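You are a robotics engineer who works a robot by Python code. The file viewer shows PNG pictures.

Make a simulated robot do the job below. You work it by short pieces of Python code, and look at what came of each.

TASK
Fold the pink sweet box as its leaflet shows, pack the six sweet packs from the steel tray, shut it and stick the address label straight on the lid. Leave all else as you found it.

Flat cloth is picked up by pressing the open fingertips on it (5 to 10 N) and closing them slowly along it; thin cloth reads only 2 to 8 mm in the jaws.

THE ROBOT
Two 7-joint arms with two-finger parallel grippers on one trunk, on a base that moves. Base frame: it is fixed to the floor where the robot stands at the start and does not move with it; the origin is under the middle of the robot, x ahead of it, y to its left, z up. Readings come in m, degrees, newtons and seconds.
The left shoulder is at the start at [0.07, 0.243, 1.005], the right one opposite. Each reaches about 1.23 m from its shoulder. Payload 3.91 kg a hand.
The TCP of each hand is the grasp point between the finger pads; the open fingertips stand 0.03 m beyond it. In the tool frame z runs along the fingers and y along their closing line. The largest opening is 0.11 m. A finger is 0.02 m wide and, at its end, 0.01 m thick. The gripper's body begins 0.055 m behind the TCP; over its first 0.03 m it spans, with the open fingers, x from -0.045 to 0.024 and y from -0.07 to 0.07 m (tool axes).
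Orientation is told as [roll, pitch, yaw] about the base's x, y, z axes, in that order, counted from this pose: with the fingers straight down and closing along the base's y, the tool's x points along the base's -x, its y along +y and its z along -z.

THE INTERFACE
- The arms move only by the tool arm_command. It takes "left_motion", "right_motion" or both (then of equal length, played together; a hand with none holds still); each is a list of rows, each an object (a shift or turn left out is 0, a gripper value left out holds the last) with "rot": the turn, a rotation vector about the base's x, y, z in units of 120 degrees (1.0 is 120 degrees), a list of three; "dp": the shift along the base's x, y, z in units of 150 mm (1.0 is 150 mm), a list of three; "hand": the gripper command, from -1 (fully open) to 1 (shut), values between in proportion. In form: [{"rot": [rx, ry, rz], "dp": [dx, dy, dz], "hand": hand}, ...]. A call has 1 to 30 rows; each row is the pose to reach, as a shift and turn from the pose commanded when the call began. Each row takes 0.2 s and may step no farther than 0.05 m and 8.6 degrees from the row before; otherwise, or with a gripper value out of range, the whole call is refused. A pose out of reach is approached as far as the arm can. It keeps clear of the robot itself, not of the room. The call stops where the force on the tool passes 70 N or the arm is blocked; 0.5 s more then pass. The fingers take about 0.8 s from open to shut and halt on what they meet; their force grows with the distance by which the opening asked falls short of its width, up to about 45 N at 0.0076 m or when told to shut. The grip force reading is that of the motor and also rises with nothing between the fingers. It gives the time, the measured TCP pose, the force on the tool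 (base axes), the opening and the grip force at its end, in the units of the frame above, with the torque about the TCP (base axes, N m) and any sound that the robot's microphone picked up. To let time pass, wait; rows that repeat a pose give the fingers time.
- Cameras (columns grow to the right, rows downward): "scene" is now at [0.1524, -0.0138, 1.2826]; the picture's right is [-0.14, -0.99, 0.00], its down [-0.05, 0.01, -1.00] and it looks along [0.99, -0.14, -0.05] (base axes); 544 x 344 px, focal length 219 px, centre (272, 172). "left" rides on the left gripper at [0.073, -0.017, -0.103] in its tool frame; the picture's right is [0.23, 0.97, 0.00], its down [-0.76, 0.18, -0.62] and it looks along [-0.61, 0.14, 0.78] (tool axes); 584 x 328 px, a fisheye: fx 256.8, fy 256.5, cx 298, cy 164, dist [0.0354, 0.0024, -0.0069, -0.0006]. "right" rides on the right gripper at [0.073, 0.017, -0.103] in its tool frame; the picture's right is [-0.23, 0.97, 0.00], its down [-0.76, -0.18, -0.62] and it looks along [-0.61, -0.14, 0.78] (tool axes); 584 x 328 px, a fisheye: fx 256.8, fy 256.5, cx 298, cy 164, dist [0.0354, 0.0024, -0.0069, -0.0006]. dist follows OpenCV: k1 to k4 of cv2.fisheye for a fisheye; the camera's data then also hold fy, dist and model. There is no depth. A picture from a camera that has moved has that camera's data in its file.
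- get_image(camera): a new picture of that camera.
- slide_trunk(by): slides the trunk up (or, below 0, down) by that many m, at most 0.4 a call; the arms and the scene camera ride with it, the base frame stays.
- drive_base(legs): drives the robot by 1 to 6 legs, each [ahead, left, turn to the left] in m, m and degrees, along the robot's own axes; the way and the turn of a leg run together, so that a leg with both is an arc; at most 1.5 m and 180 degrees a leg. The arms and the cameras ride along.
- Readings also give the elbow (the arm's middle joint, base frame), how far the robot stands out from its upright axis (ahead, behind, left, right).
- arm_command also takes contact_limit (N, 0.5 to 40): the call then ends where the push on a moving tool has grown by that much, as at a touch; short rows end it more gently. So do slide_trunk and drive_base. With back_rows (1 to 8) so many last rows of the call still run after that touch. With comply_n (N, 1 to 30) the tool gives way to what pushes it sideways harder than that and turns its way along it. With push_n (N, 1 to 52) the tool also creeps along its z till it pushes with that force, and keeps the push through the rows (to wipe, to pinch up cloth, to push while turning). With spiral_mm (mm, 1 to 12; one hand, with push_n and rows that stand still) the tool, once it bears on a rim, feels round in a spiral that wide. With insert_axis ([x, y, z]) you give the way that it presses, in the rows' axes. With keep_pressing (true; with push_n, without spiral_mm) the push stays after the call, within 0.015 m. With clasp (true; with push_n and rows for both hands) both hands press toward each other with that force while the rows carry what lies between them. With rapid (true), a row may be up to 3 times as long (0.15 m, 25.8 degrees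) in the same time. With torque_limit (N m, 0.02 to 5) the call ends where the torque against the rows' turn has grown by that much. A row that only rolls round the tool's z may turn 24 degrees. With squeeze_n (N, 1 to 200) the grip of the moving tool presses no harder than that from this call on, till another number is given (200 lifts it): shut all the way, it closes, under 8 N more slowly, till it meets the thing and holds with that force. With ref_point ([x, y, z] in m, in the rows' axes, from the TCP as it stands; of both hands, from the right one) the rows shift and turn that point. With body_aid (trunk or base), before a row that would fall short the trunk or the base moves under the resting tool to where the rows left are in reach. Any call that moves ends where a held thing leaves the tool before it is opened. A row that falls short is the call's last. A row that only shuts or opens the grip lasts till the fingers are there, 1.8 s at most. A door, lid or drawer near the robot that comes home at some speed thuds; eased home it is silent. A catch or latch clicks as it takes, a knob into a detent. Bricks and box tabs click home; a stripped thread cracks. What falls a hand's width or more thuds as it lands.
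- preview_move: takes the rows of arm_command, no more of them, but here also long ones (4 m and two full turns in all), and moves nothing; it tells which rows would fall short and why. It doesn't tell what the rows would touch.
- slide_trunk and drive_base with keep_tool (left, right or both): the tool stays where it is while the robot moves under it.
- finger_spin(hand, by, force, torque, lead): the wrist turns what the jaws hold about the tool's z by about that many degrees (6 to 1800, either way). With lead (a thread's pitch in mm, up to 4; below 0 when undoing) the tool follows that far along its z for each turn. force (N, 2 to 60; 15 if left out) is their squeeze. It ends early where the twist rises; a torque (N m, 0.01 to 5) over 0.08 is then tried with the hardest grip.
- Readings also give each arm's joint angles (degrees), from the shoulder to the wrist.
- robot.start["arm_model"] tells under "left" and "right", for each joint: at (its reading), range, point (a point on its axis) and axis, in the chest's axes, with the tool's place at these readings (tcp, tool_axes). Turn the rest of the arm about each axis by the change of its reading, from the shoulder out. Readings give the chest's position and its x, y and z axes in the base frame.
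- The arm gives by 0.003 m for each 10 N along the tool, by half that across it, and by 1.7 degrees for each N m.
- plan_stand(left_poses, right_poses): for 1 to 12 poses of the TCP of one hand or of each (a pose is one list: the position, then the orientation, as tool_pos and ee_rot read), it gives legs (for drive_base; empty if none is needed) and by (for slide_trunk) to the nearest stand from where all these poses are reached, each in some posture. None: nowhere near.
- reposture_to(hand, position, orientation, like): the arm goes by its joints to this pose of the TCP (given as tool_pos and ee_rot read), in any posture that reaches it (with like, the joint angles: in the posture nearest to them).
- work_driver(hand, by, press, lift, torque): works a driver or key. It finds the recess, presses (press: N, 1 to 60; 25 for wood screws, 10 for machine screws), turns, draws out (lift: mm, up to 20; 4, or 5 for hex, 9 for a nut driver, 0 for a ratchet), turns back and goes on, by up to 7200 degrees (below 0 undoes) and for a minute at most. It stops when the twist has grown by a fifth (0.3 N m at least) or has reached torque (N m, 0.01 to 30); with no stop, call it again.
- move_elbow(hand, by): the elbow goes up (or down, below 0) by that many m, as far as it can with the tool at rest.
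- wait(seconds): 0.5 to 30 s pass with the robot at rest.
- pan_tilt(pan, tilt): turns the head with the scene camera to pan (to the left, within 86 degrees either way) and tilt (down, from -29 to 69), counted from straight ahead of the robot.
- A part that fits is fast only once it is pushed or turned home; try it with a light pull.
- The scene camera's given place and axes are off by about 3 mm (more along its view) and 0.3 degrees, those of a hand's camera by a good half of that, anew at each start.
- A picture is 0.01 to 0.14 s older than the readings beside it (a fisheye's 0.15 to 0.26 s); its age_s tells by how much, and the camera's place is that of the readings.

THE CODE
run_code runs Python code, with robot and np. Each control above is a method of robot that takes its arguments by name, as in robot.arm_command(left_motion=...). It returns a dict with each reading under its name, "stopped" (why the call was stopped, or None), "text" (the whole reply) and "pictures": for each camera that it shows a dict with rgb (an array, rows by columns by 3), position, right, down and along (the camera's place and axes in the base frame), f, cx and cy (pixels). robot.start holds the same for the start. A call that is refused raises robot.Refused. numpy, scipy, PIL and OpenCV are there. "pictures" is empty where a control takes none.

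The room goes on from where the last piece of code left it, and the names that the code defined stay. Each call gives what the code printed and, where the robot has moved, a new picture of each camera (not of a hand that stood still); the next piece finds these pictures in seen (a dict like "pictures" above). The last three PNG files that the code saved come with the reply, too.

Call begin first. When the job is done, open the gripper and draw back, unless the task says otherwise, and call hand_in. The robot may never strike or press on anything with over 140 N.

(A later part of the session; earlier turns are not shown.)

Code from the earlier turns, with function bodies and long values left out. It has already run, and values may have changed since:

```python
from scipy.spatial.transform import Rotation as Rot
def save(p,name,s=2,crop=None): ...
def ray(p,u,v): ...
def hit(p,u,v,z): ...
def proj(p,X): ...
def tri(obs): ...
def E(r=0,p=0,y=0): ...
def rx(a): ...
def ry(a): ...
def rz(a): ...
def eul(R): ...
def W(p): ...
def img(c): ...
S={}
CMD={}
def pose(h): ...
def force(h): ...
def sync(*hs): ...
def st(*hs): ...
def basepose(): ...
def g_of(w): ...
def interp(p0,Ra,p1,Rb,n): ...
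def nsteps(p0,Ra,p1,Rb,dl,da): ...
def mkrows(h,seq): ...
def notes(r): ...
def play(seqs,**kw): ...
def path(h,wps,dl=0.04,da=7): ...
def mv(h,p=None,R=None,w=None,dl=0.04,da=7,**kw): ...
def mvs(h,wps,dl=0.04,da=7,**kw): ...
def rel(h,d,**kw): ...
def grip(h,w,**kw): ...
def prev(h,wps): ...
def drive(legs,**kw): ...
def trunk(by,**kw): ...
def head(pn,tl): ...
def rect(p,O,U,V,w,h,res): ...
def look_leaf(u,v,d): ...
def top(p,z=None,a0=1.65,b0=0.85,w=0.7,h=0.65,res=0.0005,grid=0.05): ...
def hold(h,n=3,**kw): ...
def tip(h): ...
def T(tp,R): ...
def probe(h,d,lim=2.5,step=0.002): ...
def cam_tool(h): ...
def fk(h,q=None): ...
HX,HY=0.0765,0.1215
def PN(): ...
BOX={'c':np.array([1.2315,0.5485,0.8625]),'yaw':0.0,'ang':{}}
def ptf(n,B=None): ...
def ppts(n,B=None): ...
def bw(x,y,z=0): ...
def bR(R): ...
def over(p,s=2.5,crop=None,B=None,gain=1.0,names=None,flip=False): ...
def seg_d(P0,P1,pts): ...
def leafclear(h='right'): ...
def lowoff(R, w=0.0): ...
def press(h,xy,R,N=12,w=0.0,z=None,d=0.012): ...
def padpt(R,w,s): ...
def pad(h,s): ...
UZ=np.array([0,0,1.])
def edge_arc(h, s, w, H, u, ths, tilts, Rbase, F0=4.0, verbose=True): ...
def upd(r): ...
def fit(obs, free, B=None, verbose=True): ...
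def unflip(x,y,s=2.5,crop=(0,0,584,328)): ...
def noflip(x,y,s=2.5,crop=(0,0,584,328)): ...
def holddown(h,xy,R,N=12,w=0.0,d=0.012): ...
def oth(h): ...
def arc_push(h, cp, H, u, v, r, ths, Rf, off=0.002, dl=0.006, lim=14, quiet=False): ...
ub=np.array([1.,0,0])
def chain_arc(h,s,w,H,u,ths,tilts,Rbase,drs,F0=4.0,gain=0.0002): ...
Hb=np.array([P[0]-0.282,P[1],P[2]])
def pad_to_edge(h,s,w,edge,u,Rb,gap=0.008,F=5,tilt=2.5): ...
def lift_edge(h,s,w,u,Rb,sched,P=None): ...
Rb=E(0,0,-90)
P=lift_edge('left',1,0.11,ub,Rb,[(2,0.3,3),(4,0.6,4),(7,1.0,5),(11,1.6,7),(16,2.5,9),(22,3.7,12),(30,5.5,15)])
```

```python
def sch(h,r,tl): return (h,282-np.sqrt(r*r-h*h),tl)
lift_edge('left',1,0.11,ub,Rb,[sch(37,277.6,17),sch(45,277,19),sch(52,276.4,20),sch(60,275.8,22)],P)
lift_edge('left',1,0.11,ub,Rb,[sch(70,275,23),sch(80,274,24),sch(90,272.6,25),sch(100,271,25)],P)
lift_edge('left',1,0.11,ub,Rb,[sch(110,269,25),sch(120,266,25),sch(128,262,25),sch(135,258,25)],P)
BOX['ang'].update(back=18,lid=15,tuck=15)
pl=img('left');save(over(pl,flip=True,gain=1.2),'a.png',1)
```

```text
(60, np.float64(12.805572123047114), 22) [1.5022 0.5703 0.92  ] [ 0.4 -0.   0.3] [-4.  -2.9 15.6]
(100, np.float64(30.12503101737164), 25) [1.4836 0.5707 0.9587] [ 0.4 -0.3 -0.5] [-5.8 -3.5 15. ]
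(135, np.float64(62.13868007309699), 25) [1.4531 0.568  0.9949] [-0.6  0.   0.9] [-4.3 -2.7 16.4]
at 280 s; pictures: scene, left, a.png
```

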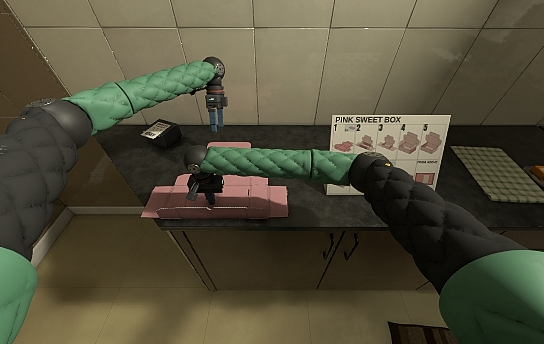

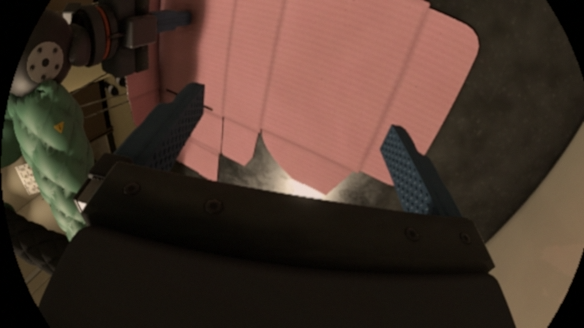

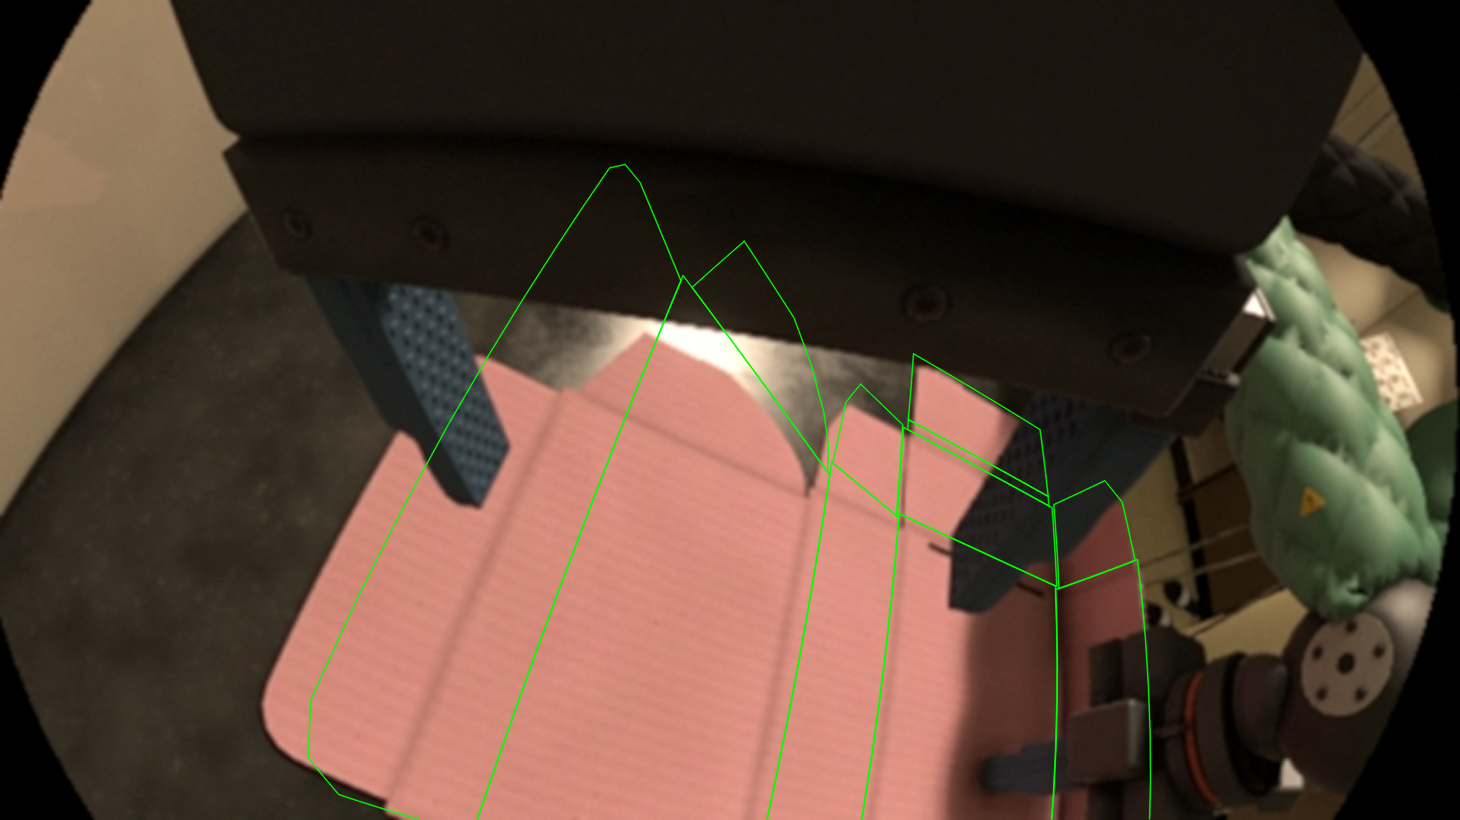

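```python
BOX['ang'].update(back=0,lid=0,tuck=0)
mv('left',CMD['left'][0]+[0.07,0,-0.04],ry(3)@Rb)
ok=pad_to_edge('left',1,0.11,[1.5155,0.57,0.8617],ub,E(0,0,-90),F=4.5)
if ok:
    P=lift_edge('left',1,0.11,ub,Rb,[(2,0.3,3),(4,0.6,4),(7,1.0,6),(11,1.7,8),(16,2.8,11),(22,4.6,14),(28,7,18),(34,10.5,22),(40,15,26),(44,20,29),(47,26,31),(48,33,32),(48,41,32),(48,48,32)])
BOX['ang'].update(back=3,lid=3,tuck=50)
pl=img('left');save(over(pl,flip=True,gain=1.2),'a.png',1)
```

```text
STOPPED stopped in row 8 (left hand): the force on the tool changed by as much as was asked; the commanded pose now lies on the row's line, as far along as the tool got
down [1.5206 0.5677 0.8595] [-0.2 -1.1  0.7]
0 [1.5207 0.5681 0.8604] [2.2 0.6 1.2] [-1.5 -2.1 15.7]
1 [1.5181 0.5686 0.8597] [ 0.2 -0.2  2.3] [-1.9 -2.5 16.1]
2 [1.518  0.5686 0.8595] [ 2.9 -0.9  3.7] [-0.9 -2.1 15.8]
3 [1.5164 0.5666 0.8607] [2.4 0.  1.6] [-1.4 -4.2 16.1]
4 [1.5163 0.5666 0.8606] [1.9 0.2 2. ] [-2.3 -2.5 16.4]
5 [1.514  0.5679 0.8603] [ 2.8 -0.6  3.2] [-0.9 -2.5 15.8]
6 [1.5139 0.5679 0.8605] [3.4 1.1 3.7] [-1.8 -2.2 15.9]
7 [1.513  0.5674 0.8595] [6.7 0.4 1.7] [-2.  -2.8 15.8]
(48, 48, 32) [1.4629 0.568  0.9066] [ 0.8  0.3 -0.2] [-5.  -1.7 14.5]
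at 301 s; pictures: scene, left, a.png
```

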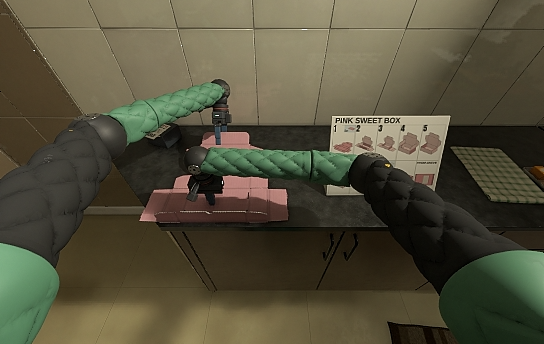

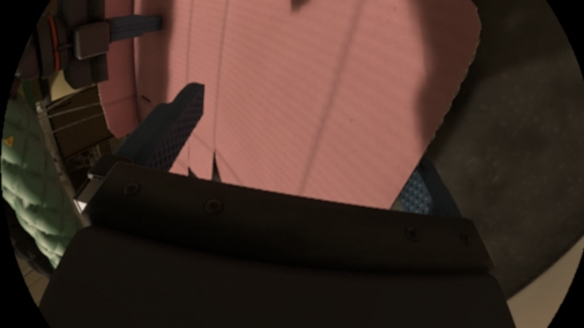

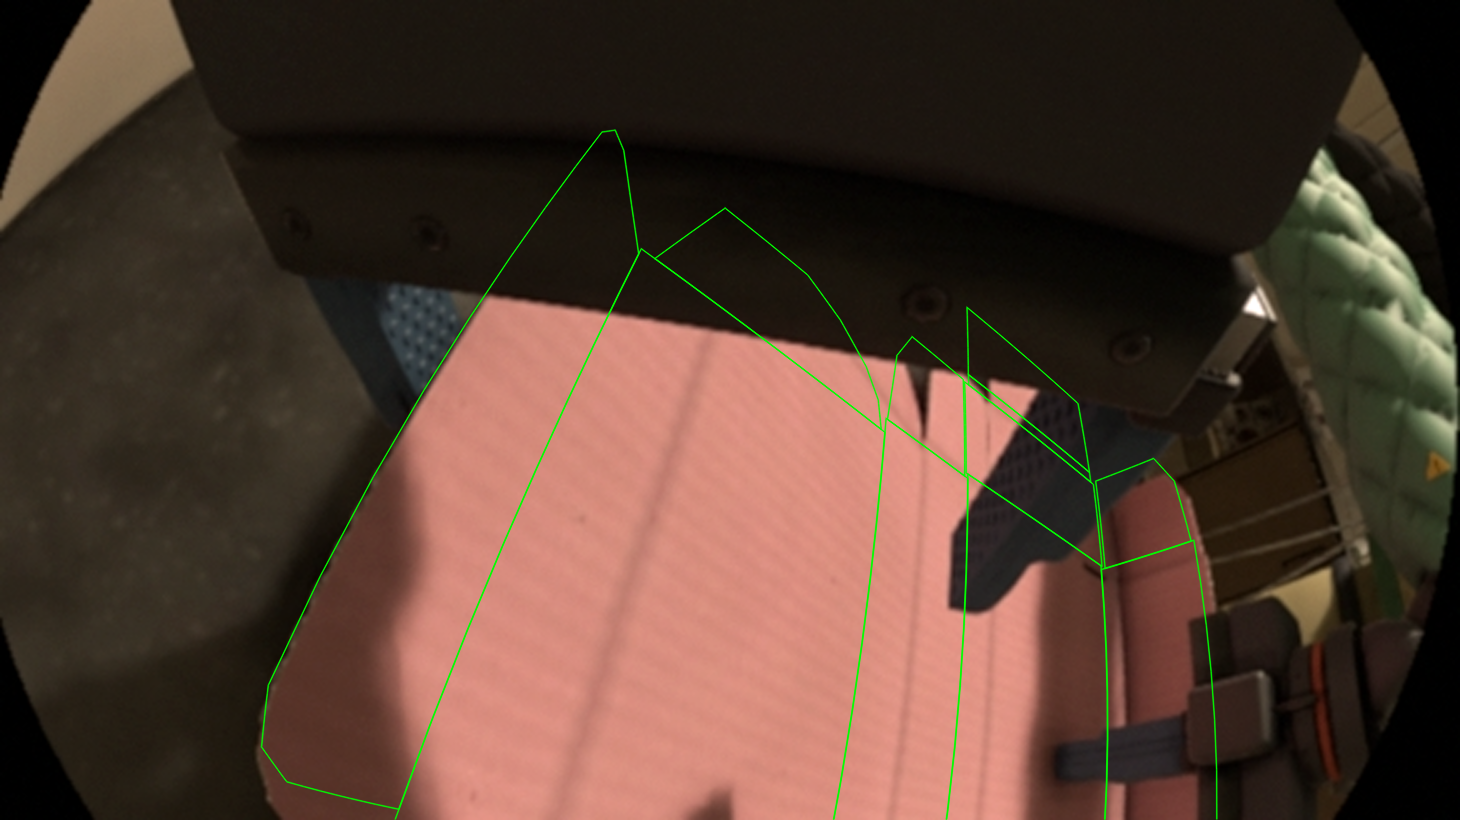

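```python
def ln(x): return ((x,-.1),(x,.1))
L1=HX+.069; L2=L1+.150; L3=L2+.064
obs=[(pl,*unflip(707,340),'lid',*ln(L2)),(pl,*unflip(562,800),'lid',*ln(L2)),(pl,*unflip(920,480),'back',*ln(L1)),(pl,*unflip(893,810),'back',*ln(L1)),
(pl,*unflip(990,500),'base',*ln(HX)),(pl,*unflip(978,810),'base',*ln(HX)),(pl,*unflip(486,297),'tuck',*ln(L3)),(pl,*unflip(320,585),'tuck',*ln(L3)),(pl,*unflip(1120,600),'base',*ln(-HX)),(pl,*unflip(924,440),'back',(L1,-.1095))]
B=fit(obs,['a','b','yaw','back','lid','tuck'])
pr=img('right'); ps=img('scene')
save(over(pr,flip=True,gain=1.2,B=B),'a.png',1); save(over(ps,s=6,crop=(120,100,320,250),B=B),'b.png',1); save(over(pl,flip=True,B=B),'c.png',1)
```

```text
{'a': 1136.7, 'b': 546.6, 'yaw': 0.3, 'back': 9.0, 'lid': 8.4, 'tuck': -11.3} res [-0.1 -0.1  1.  -0.7 -0.1 -0.5 -0.   0.5 -1.4 -0.  -0. ]
at 301 s; pictures: a.png, b.png, c.png
```

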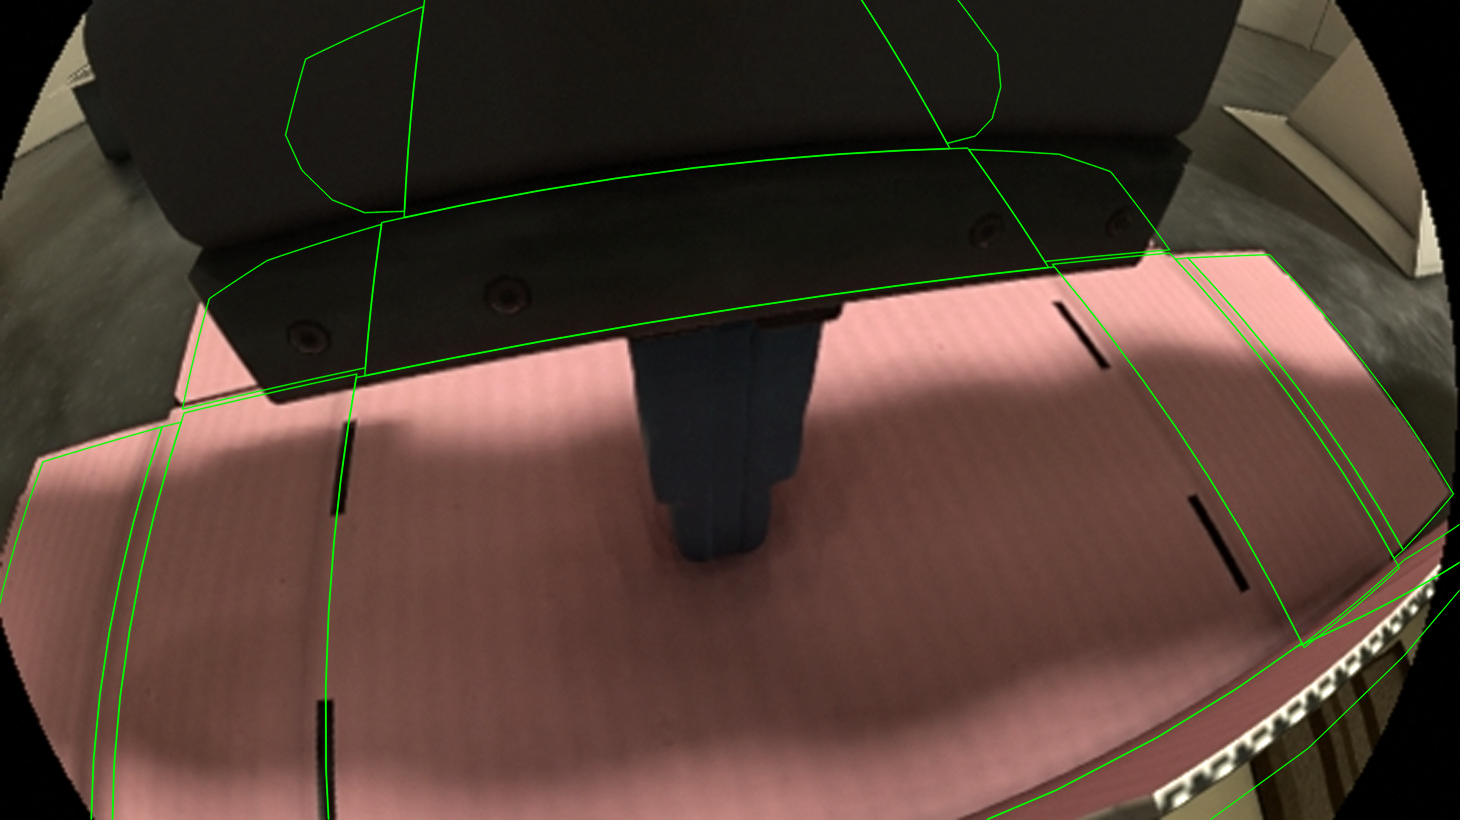

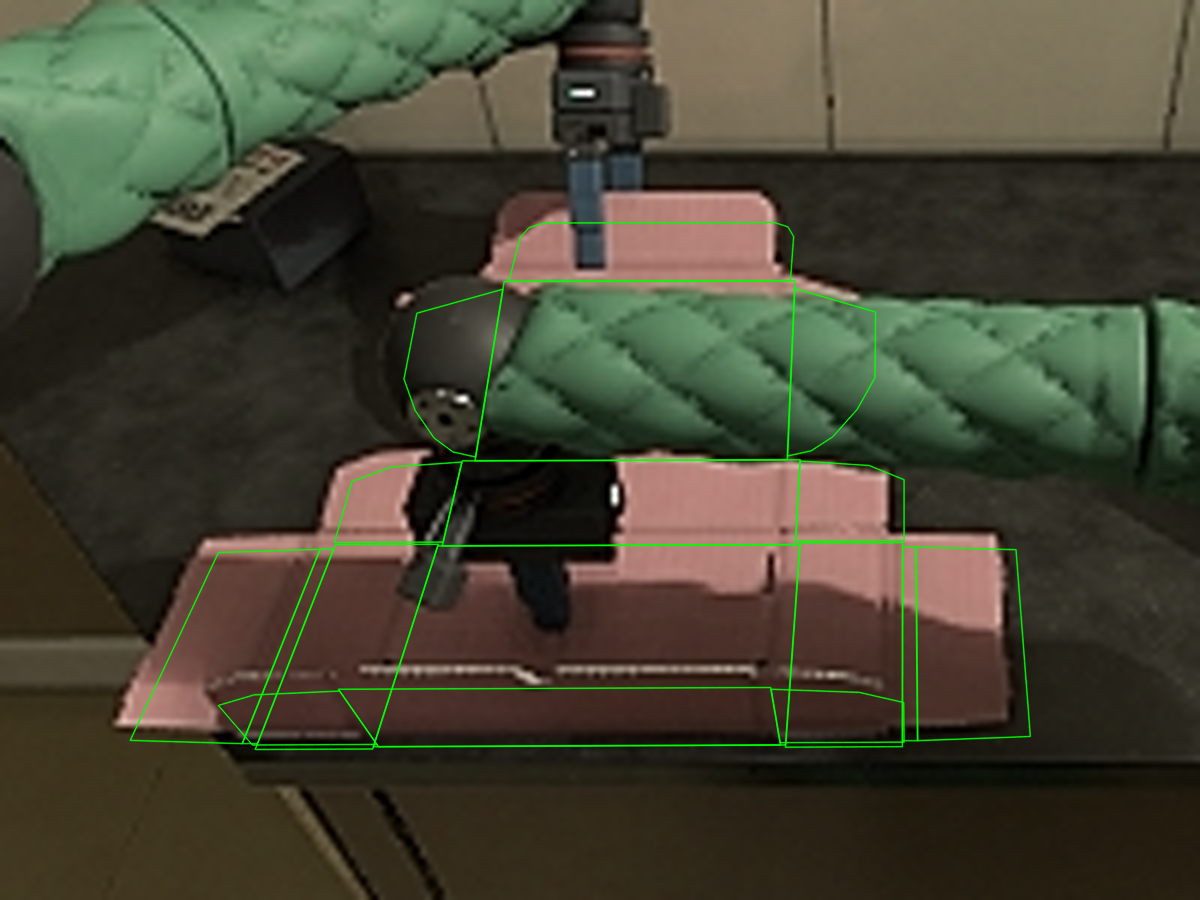

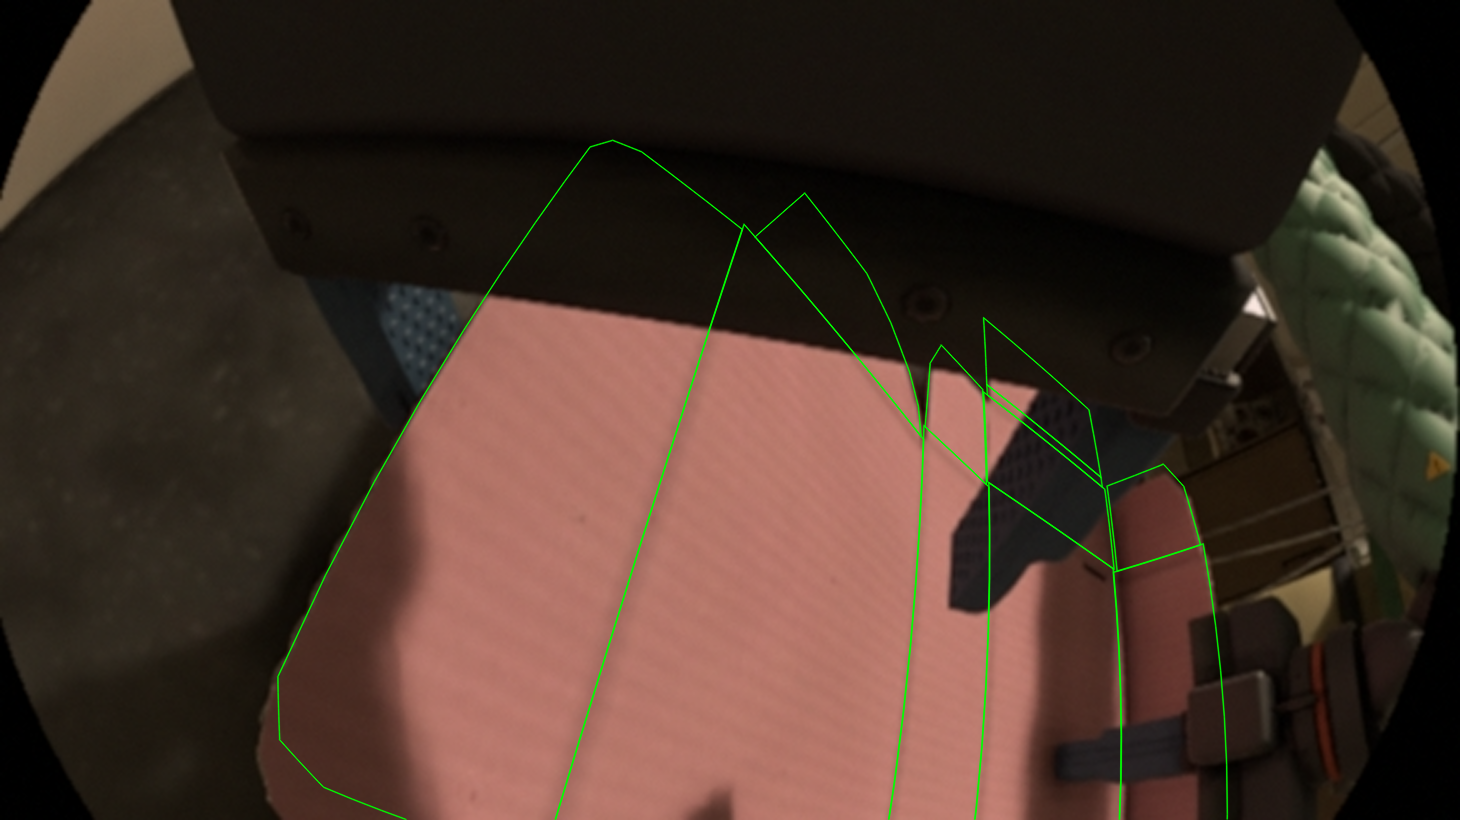

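```python
BOX['c'][:2]=[1.138,0.551]
Hb=bw(HX,0.018,0)
def padarc(h,s,H,u,Rb,sched,dl=0.012):
    ax=np.cross(u,UZ); wps=[]
    for th,r,tl,w in sched:
        t=np.radians(th); R=Rot.from_rotvec(-ax*np.radians(tl)).as_matrix()@Rb
        wps.append((H+r*(u*np.cos(t)+UZ*np.sin(t))-padpt(R,w,s),R,w))
    res=mvs(h,wps,dl=dl,da=4); hold(h,2)
    print(sched[-1],pad(h,s),np.round(force(h),1),np.round(force(oth(h)),1),S[h+'_joint angles'])
    return res
padarc('left',1,Hb,ub,Rb,[(15,.25,32,.11),(20,.248,32,.11),(25,.246,32,.11),(30,.244,32,.11)])
padarc('left',1,Hb,ub,Rb,[(35,.242,32,.11),(40,.24,32,.11),(45,.238,32,.11),(50,.236,32,.11),(55,.235,32,.11),(60,.235,32,.11)])
BOX['ang'].update(back=48,lid=18,tuck=5)
pl=img('left');pr=img('right');save(over(pl,flip=True,gain=1.2),'a.png',1);save(over(pr,flip=True,gain=1.2),'b.png',1)
```

```text
(30, 0.244, 32, 0.11) [1.4266 0.5713 0.9846] [ 1.3 -1.  -0.8] [-4.7 -2.5 14.2] [84.1, 29.5, -93.6, 64.7, 106.0, -107.9, -53.2]
(60, 0.235, 32, 0.11) [1.3319 0.5711 1.0688] [ 0.5 -0.1 -0.7] [-1.6 -1.6 15.4] [94.5, 38.5, -100.5, 85.2, 116.4, -104.8, -42.6]
at 306 s; pictures: scene, left, a.png, b.png
```

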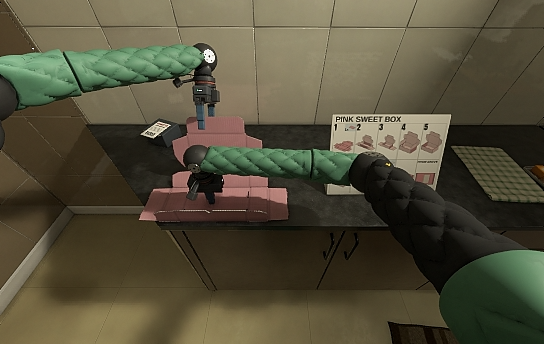

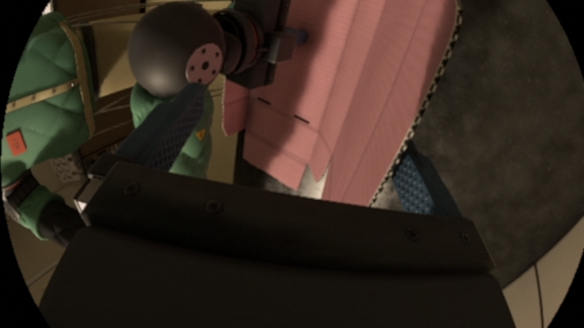

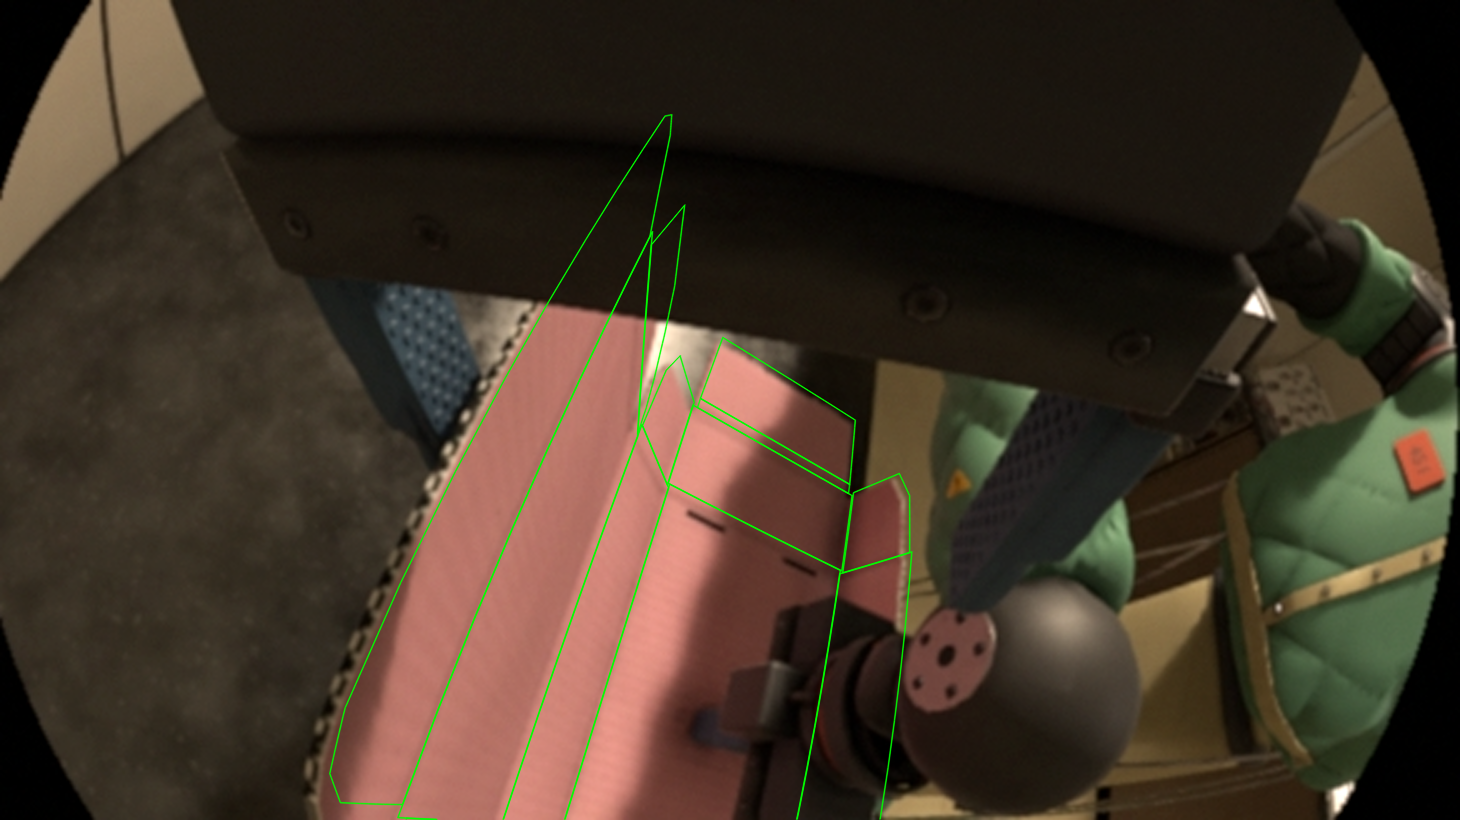

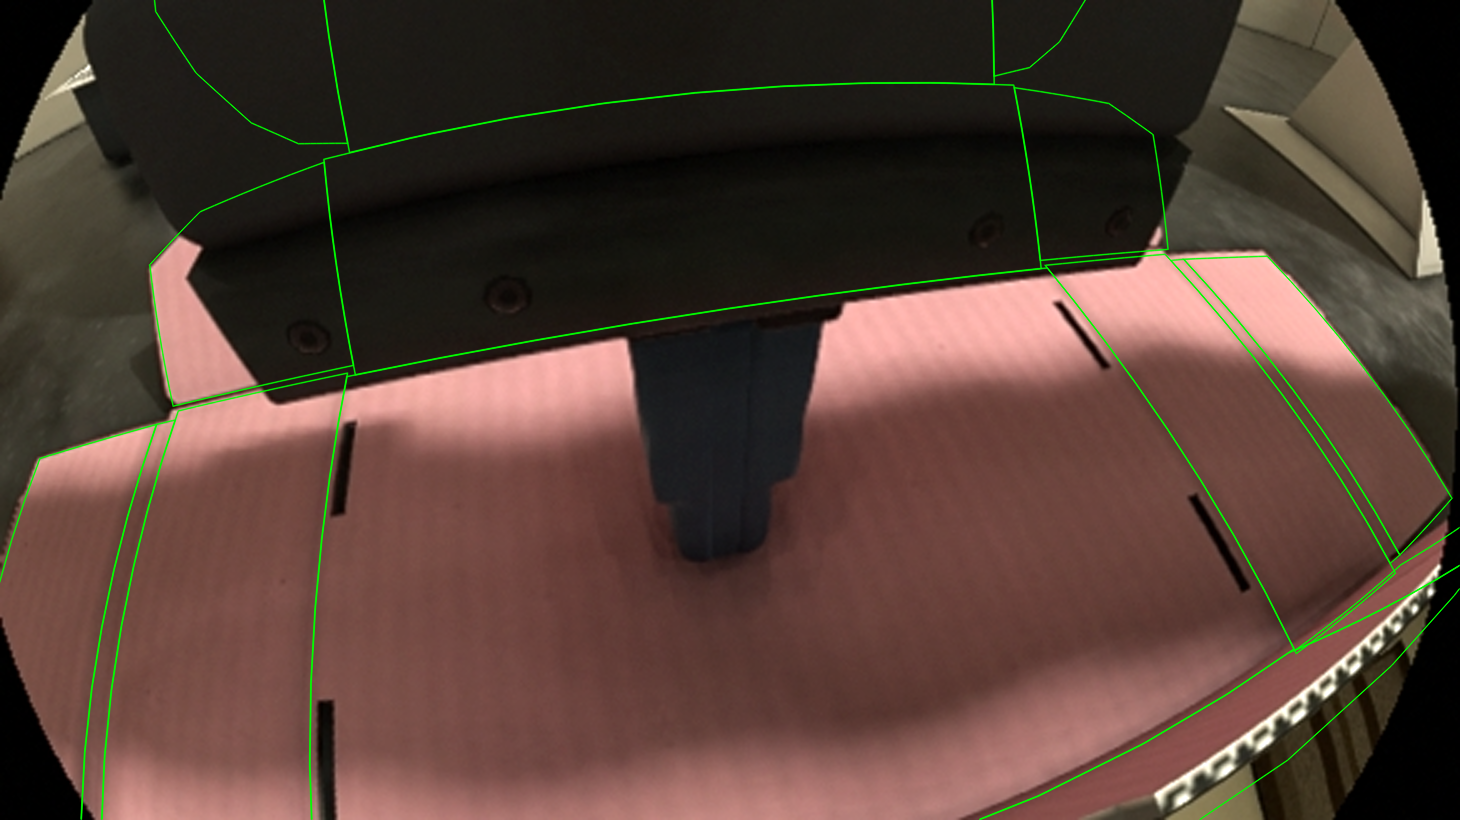

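```python
padarc('left',1,Hb,ub,Rb,[(62,.235,32,.10),(64,.235,32,.09),(66,.235,32,.08),(68,.235,32,.07),(72,.235,32,.07),(76,.235,32,.07)],dl=0.006)
BOX['ang'].update(back=62,lid=18,tuck=5)
pl=img('left');save(over(pl,flip=True,gain=1.2),'a.png',1)
padarc('left',1,Hb,ub,Rb,[(68,.235,32,.07),(60,.235,32,.07),(52,.235,32,.07),(44,.235,32,.07),(36,.235,32,.07),(30,.235,32,.07)])
BOX['ang'].update(back=30,lid=2,tuck=2)
pl=img('left');save(over(pl,flip=True,gain=1.2),'b.png',1)
```

```text
(76, 0.235, 32, 0.07) [1.2727 0.5716 1.0897] [ 0.9 -0.3 -0.1] [-1.4 -1.  15.2] [94.8, 41.9, -99.4, 92.2, 117.4, -104.6, -38.5]
(30, 0.235, 32, 0.07) [1.4194 0.5703 0.9812] [0.2 0.8 0.6] [ 0.4  0.1 15.4] [87.9, 27.7, -102.1, 61.9, 111.6, -104.2, -56.0]
at 314 s; pictures: scene, left, a.png, b.png
```

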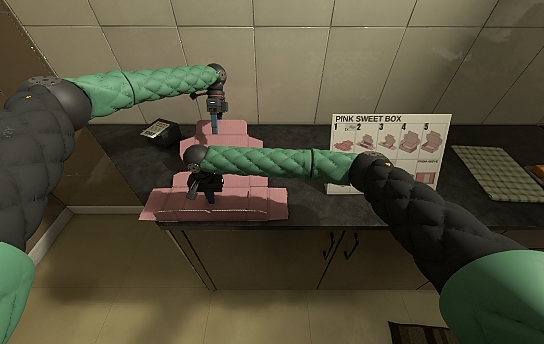

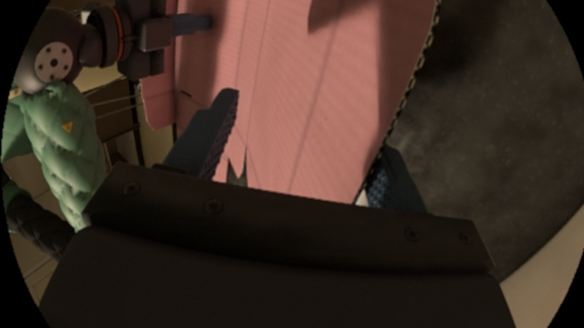

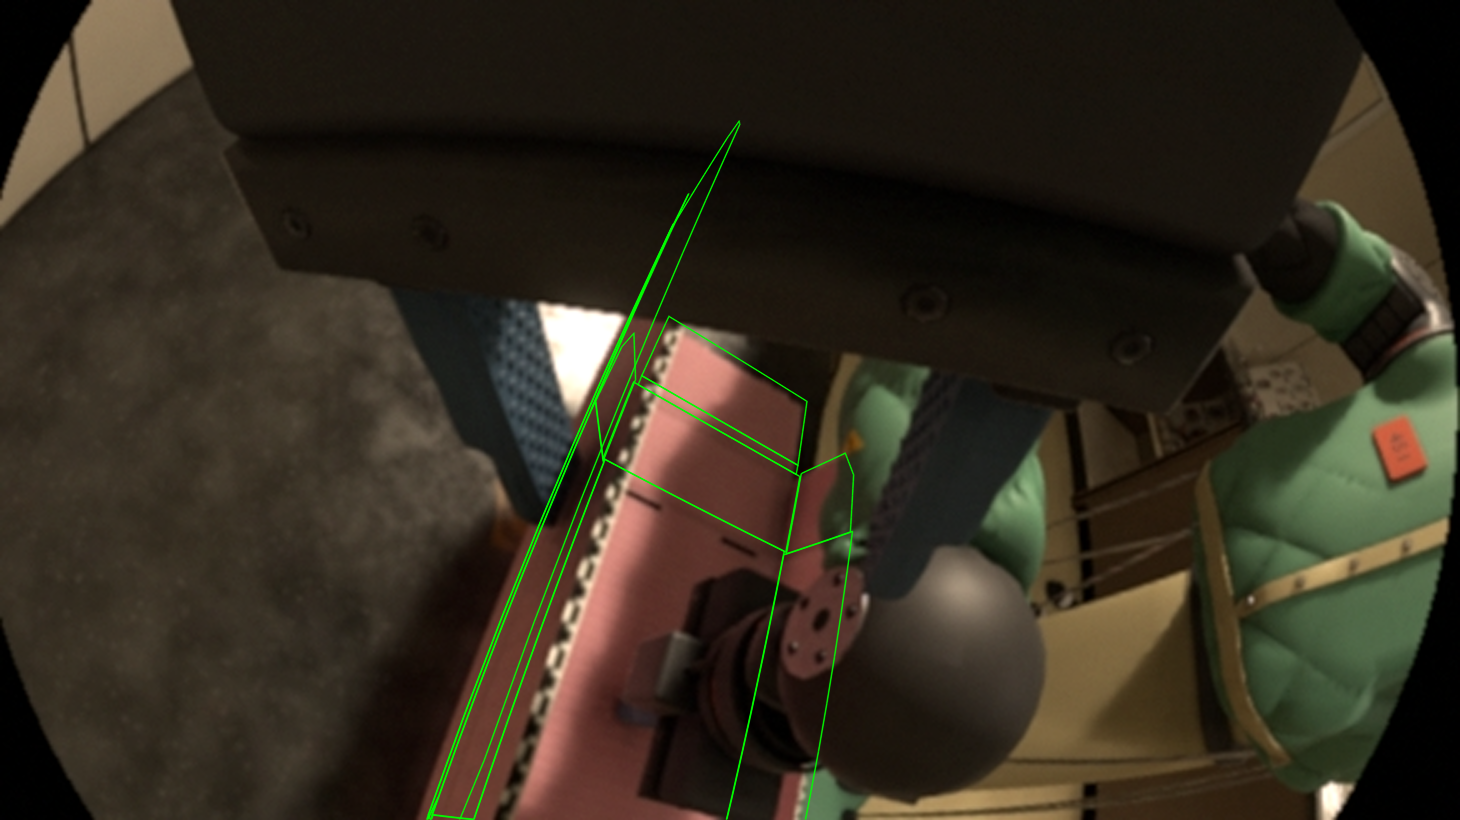

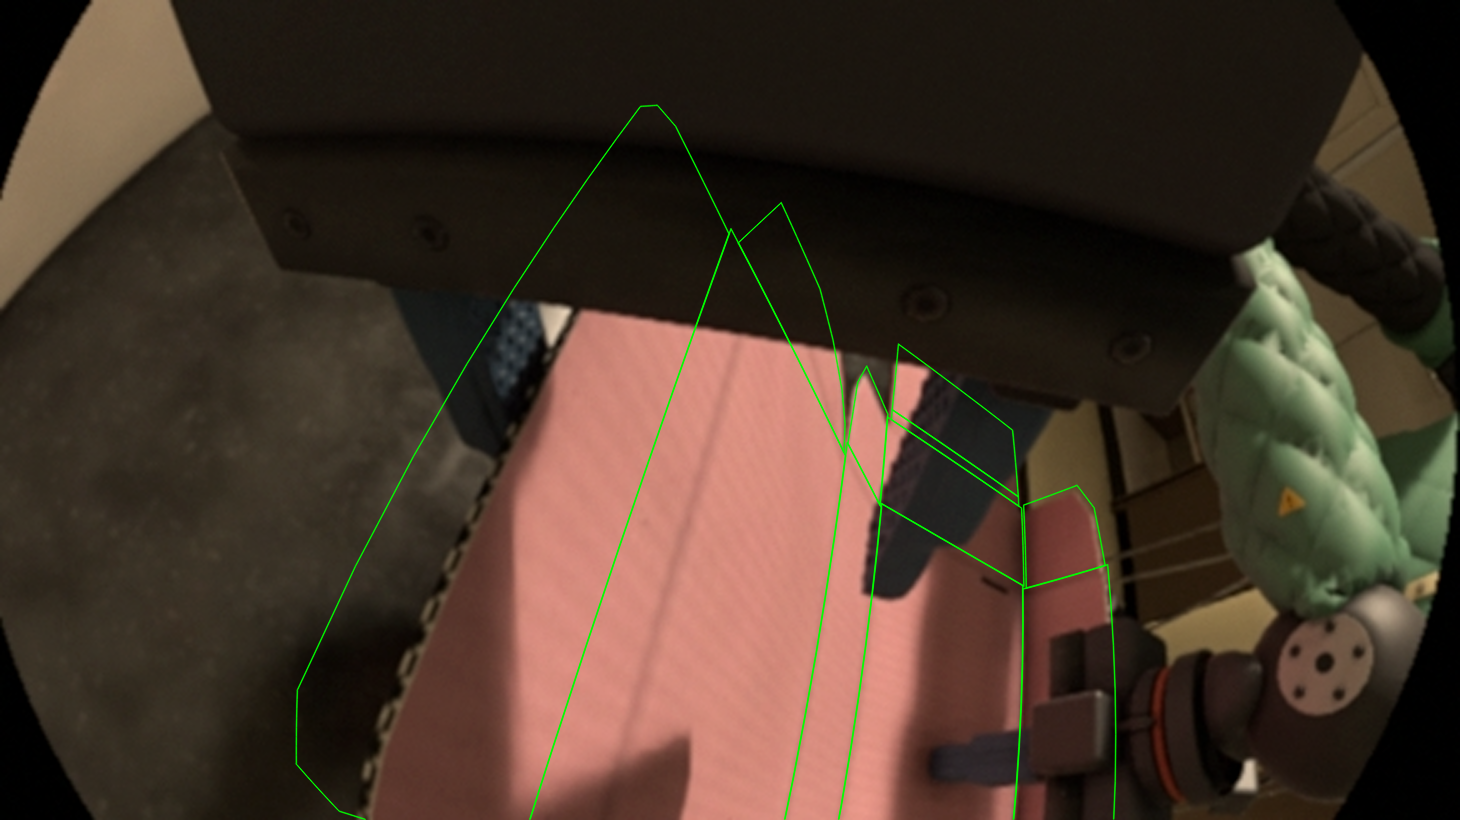

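```python
def unhold(h,up=0.1):
    sync(h); rel(h,(0,0,0.012),dl=0.004); rel(h,(0,0,up-0.012))
unhold('right',0.12)
Rh=E(0,0,90)
mv('right',T(bw(0,-0.242,0.11),Rh),Rh,w=0.10)
holddown('right',bw(0,-0.242),Rh,N=14,w=0.10)
print('leaf',leafclear())
padarc('left',1,Hb,ub,Rb,[(45,.235,32,.07),(60,.235,32,.07),(76,.235,32,.07),(85,.235,24,.07),(95,.235,15,.07),(105,.235,5,.07)])
BOX['ang'].update(back=90,lid=20,tuck=10)
pr=img('right');save(over(pr,flip=True,gain=1.2),'a.png',1)
padarc('left',1,Hb,ub,Rb,[(115,.235,-5,.07),(125,.235,-15,.07),(135,.235,-25,.07)])
BOX['ang'].update(back=120,lid=20,tuck=10)
pr=img('right');save(over(pr,flip=True,gain=1.2),'b.png',1)
ps=img('scene');save(over(ps,s=6,crop=(120,100,320,250)),'c.png',1)
```

```text
STOPPED stopped in row 8 (right hand): the force on the tool changed by as much as was asked; the commanded pose now lies on the row's line, as far along as the tool got
held [1.136  0.308  0.8625] low 0.8625 [ 0.9 -1.6 12.6]
leaf 0.18
(105, 0.235, 5, 0.07) [1.1531 0.5713 1.0921] [1.7 0.1 0.4] [ 1.2 -1.  13.4] [97.5, 55.8, -99.4, 124.3, 95.5, -87.0, -22.2]
(135, 0.235, -25, 0.07) [1.0665 0.5705 1.0441] [0.2 0.6 0.9] [-1.2 -1.6 13. ] [91.2, 62.4, -105.5, 144.8, 58.0, -80.3, -3.2]
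at 336 s; pictures: scene, right, left, a.png, b.png, c.png
```

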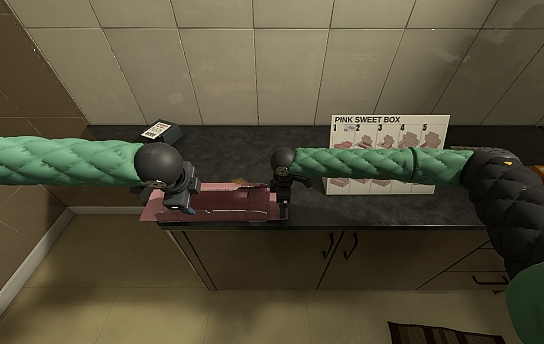

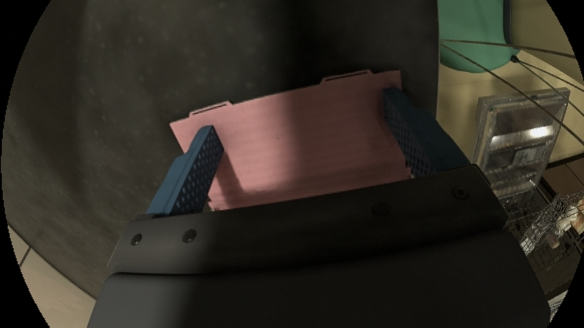

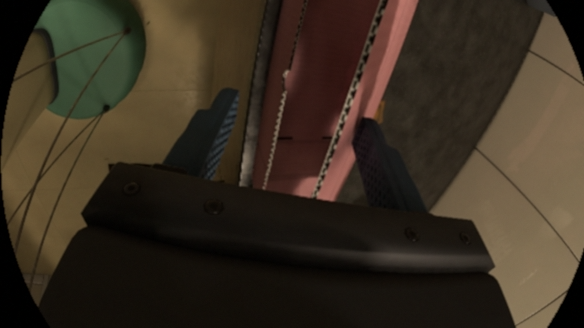

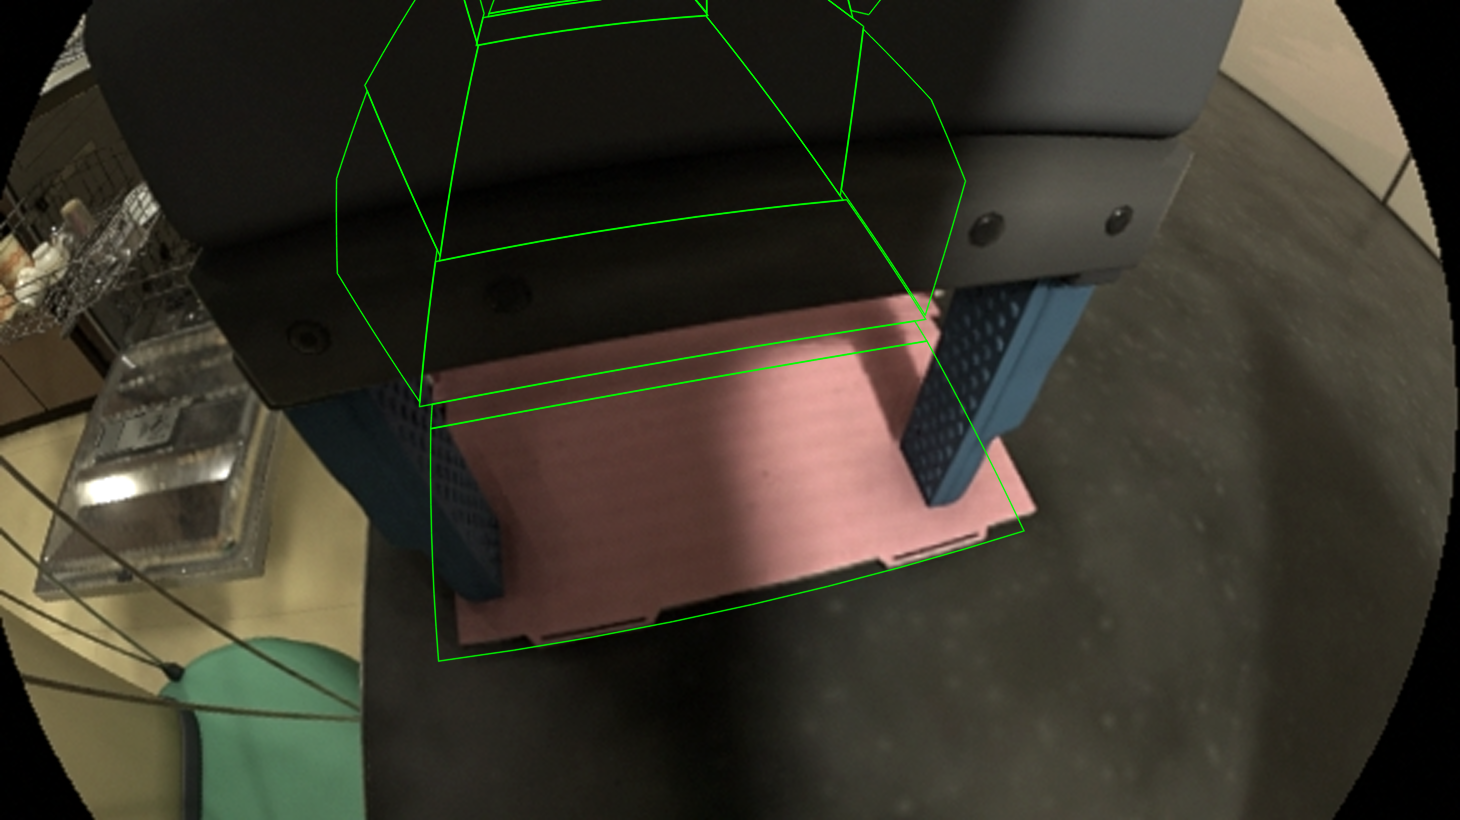

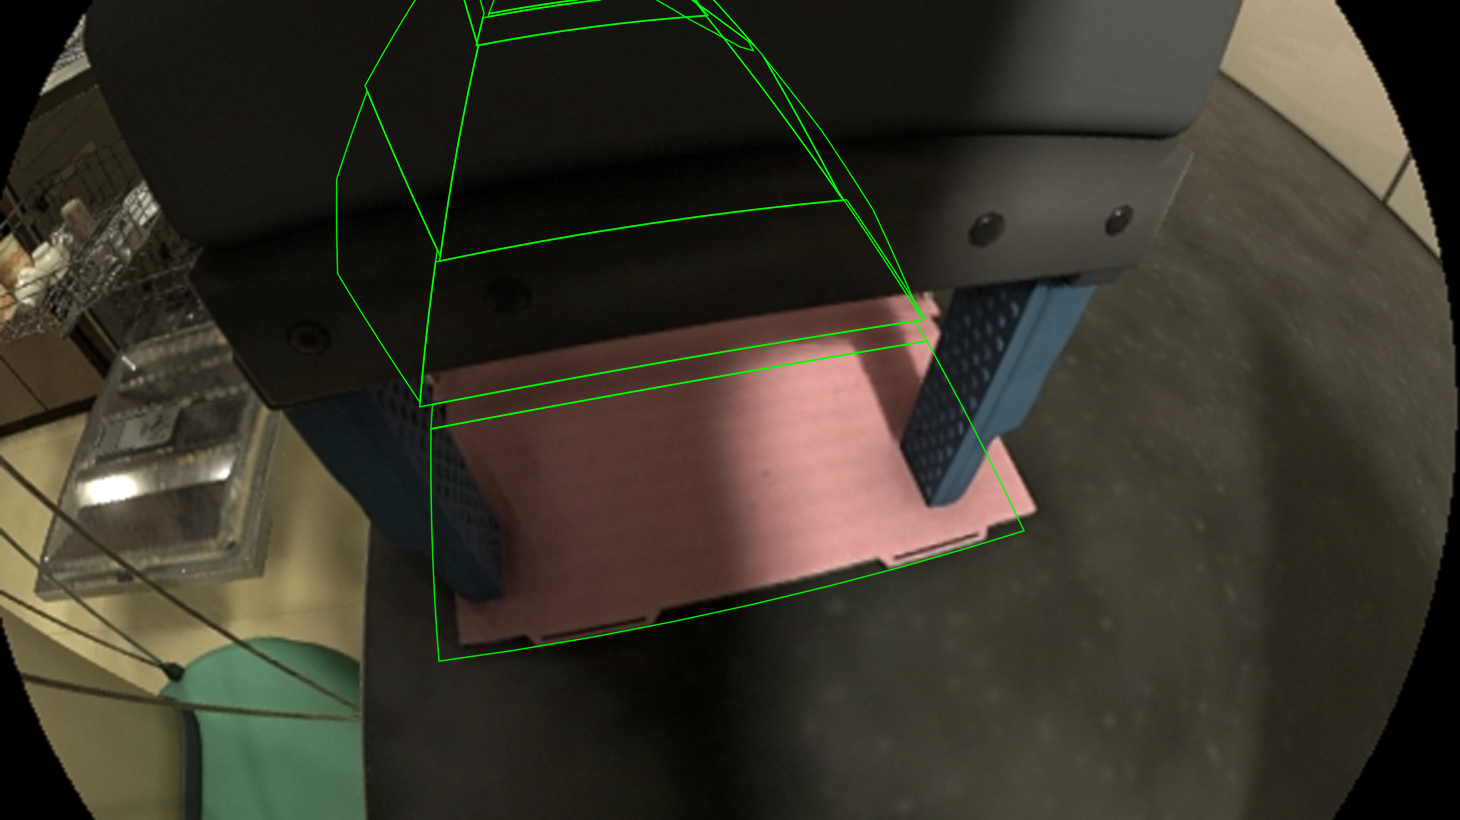

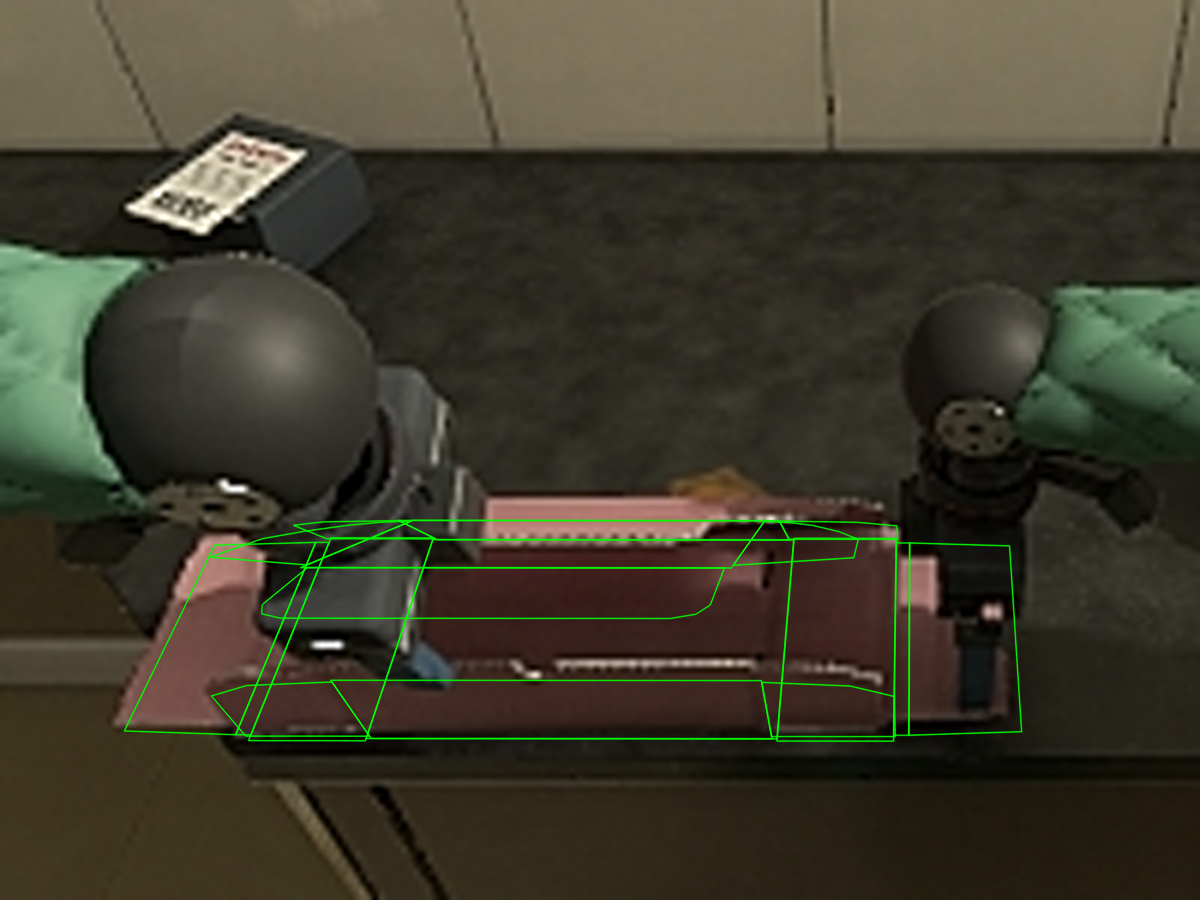

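```python
sync('left')
padarc('left',1,Hb,ub,Rb,[(130,.235,-12,.07),(138,.235,-6,.07),(146,.235,-5,.07)])
BOX['ang'].update(back=130,lid=22,tuck=10)
pl=img('left');save(over(pl,flip=True,gain=1.5),'a.png',1)
padarc('left',1,Hb,ub,Rb,[(135,.235,-5,.07),(125,.235,0,.07),(115,.235,5,.07),(105,.235,10,.07),(95,.235,10,.07),(88,.235,10,.07)])
BOX['ang'].update(back=90,lid=8,tuck=8)
pl=img('left');save(over(pl,flip=True,gain=1.5),'b.png',1)
```

```text
(146, 0.235, -5, 0.07) [1.0197 0.5679 0.9942] [-1.   0.7  0.6] [-1.5 -1.5 12.8] [89.5, 61.7, -107.4, 143.3, 69.8, -79.0, -6.1]
(88, 0.235, 10, 0.07) [1.2228 0.5692 1.0962] [-0.3 -0.6  0.3] [ 1. -1. 14.] [97.4, 51.0, -99.2, 112.3, 101.6, -89.4, -29.6]
at 345 s; pictures: scene, left, a.png, b.png
```

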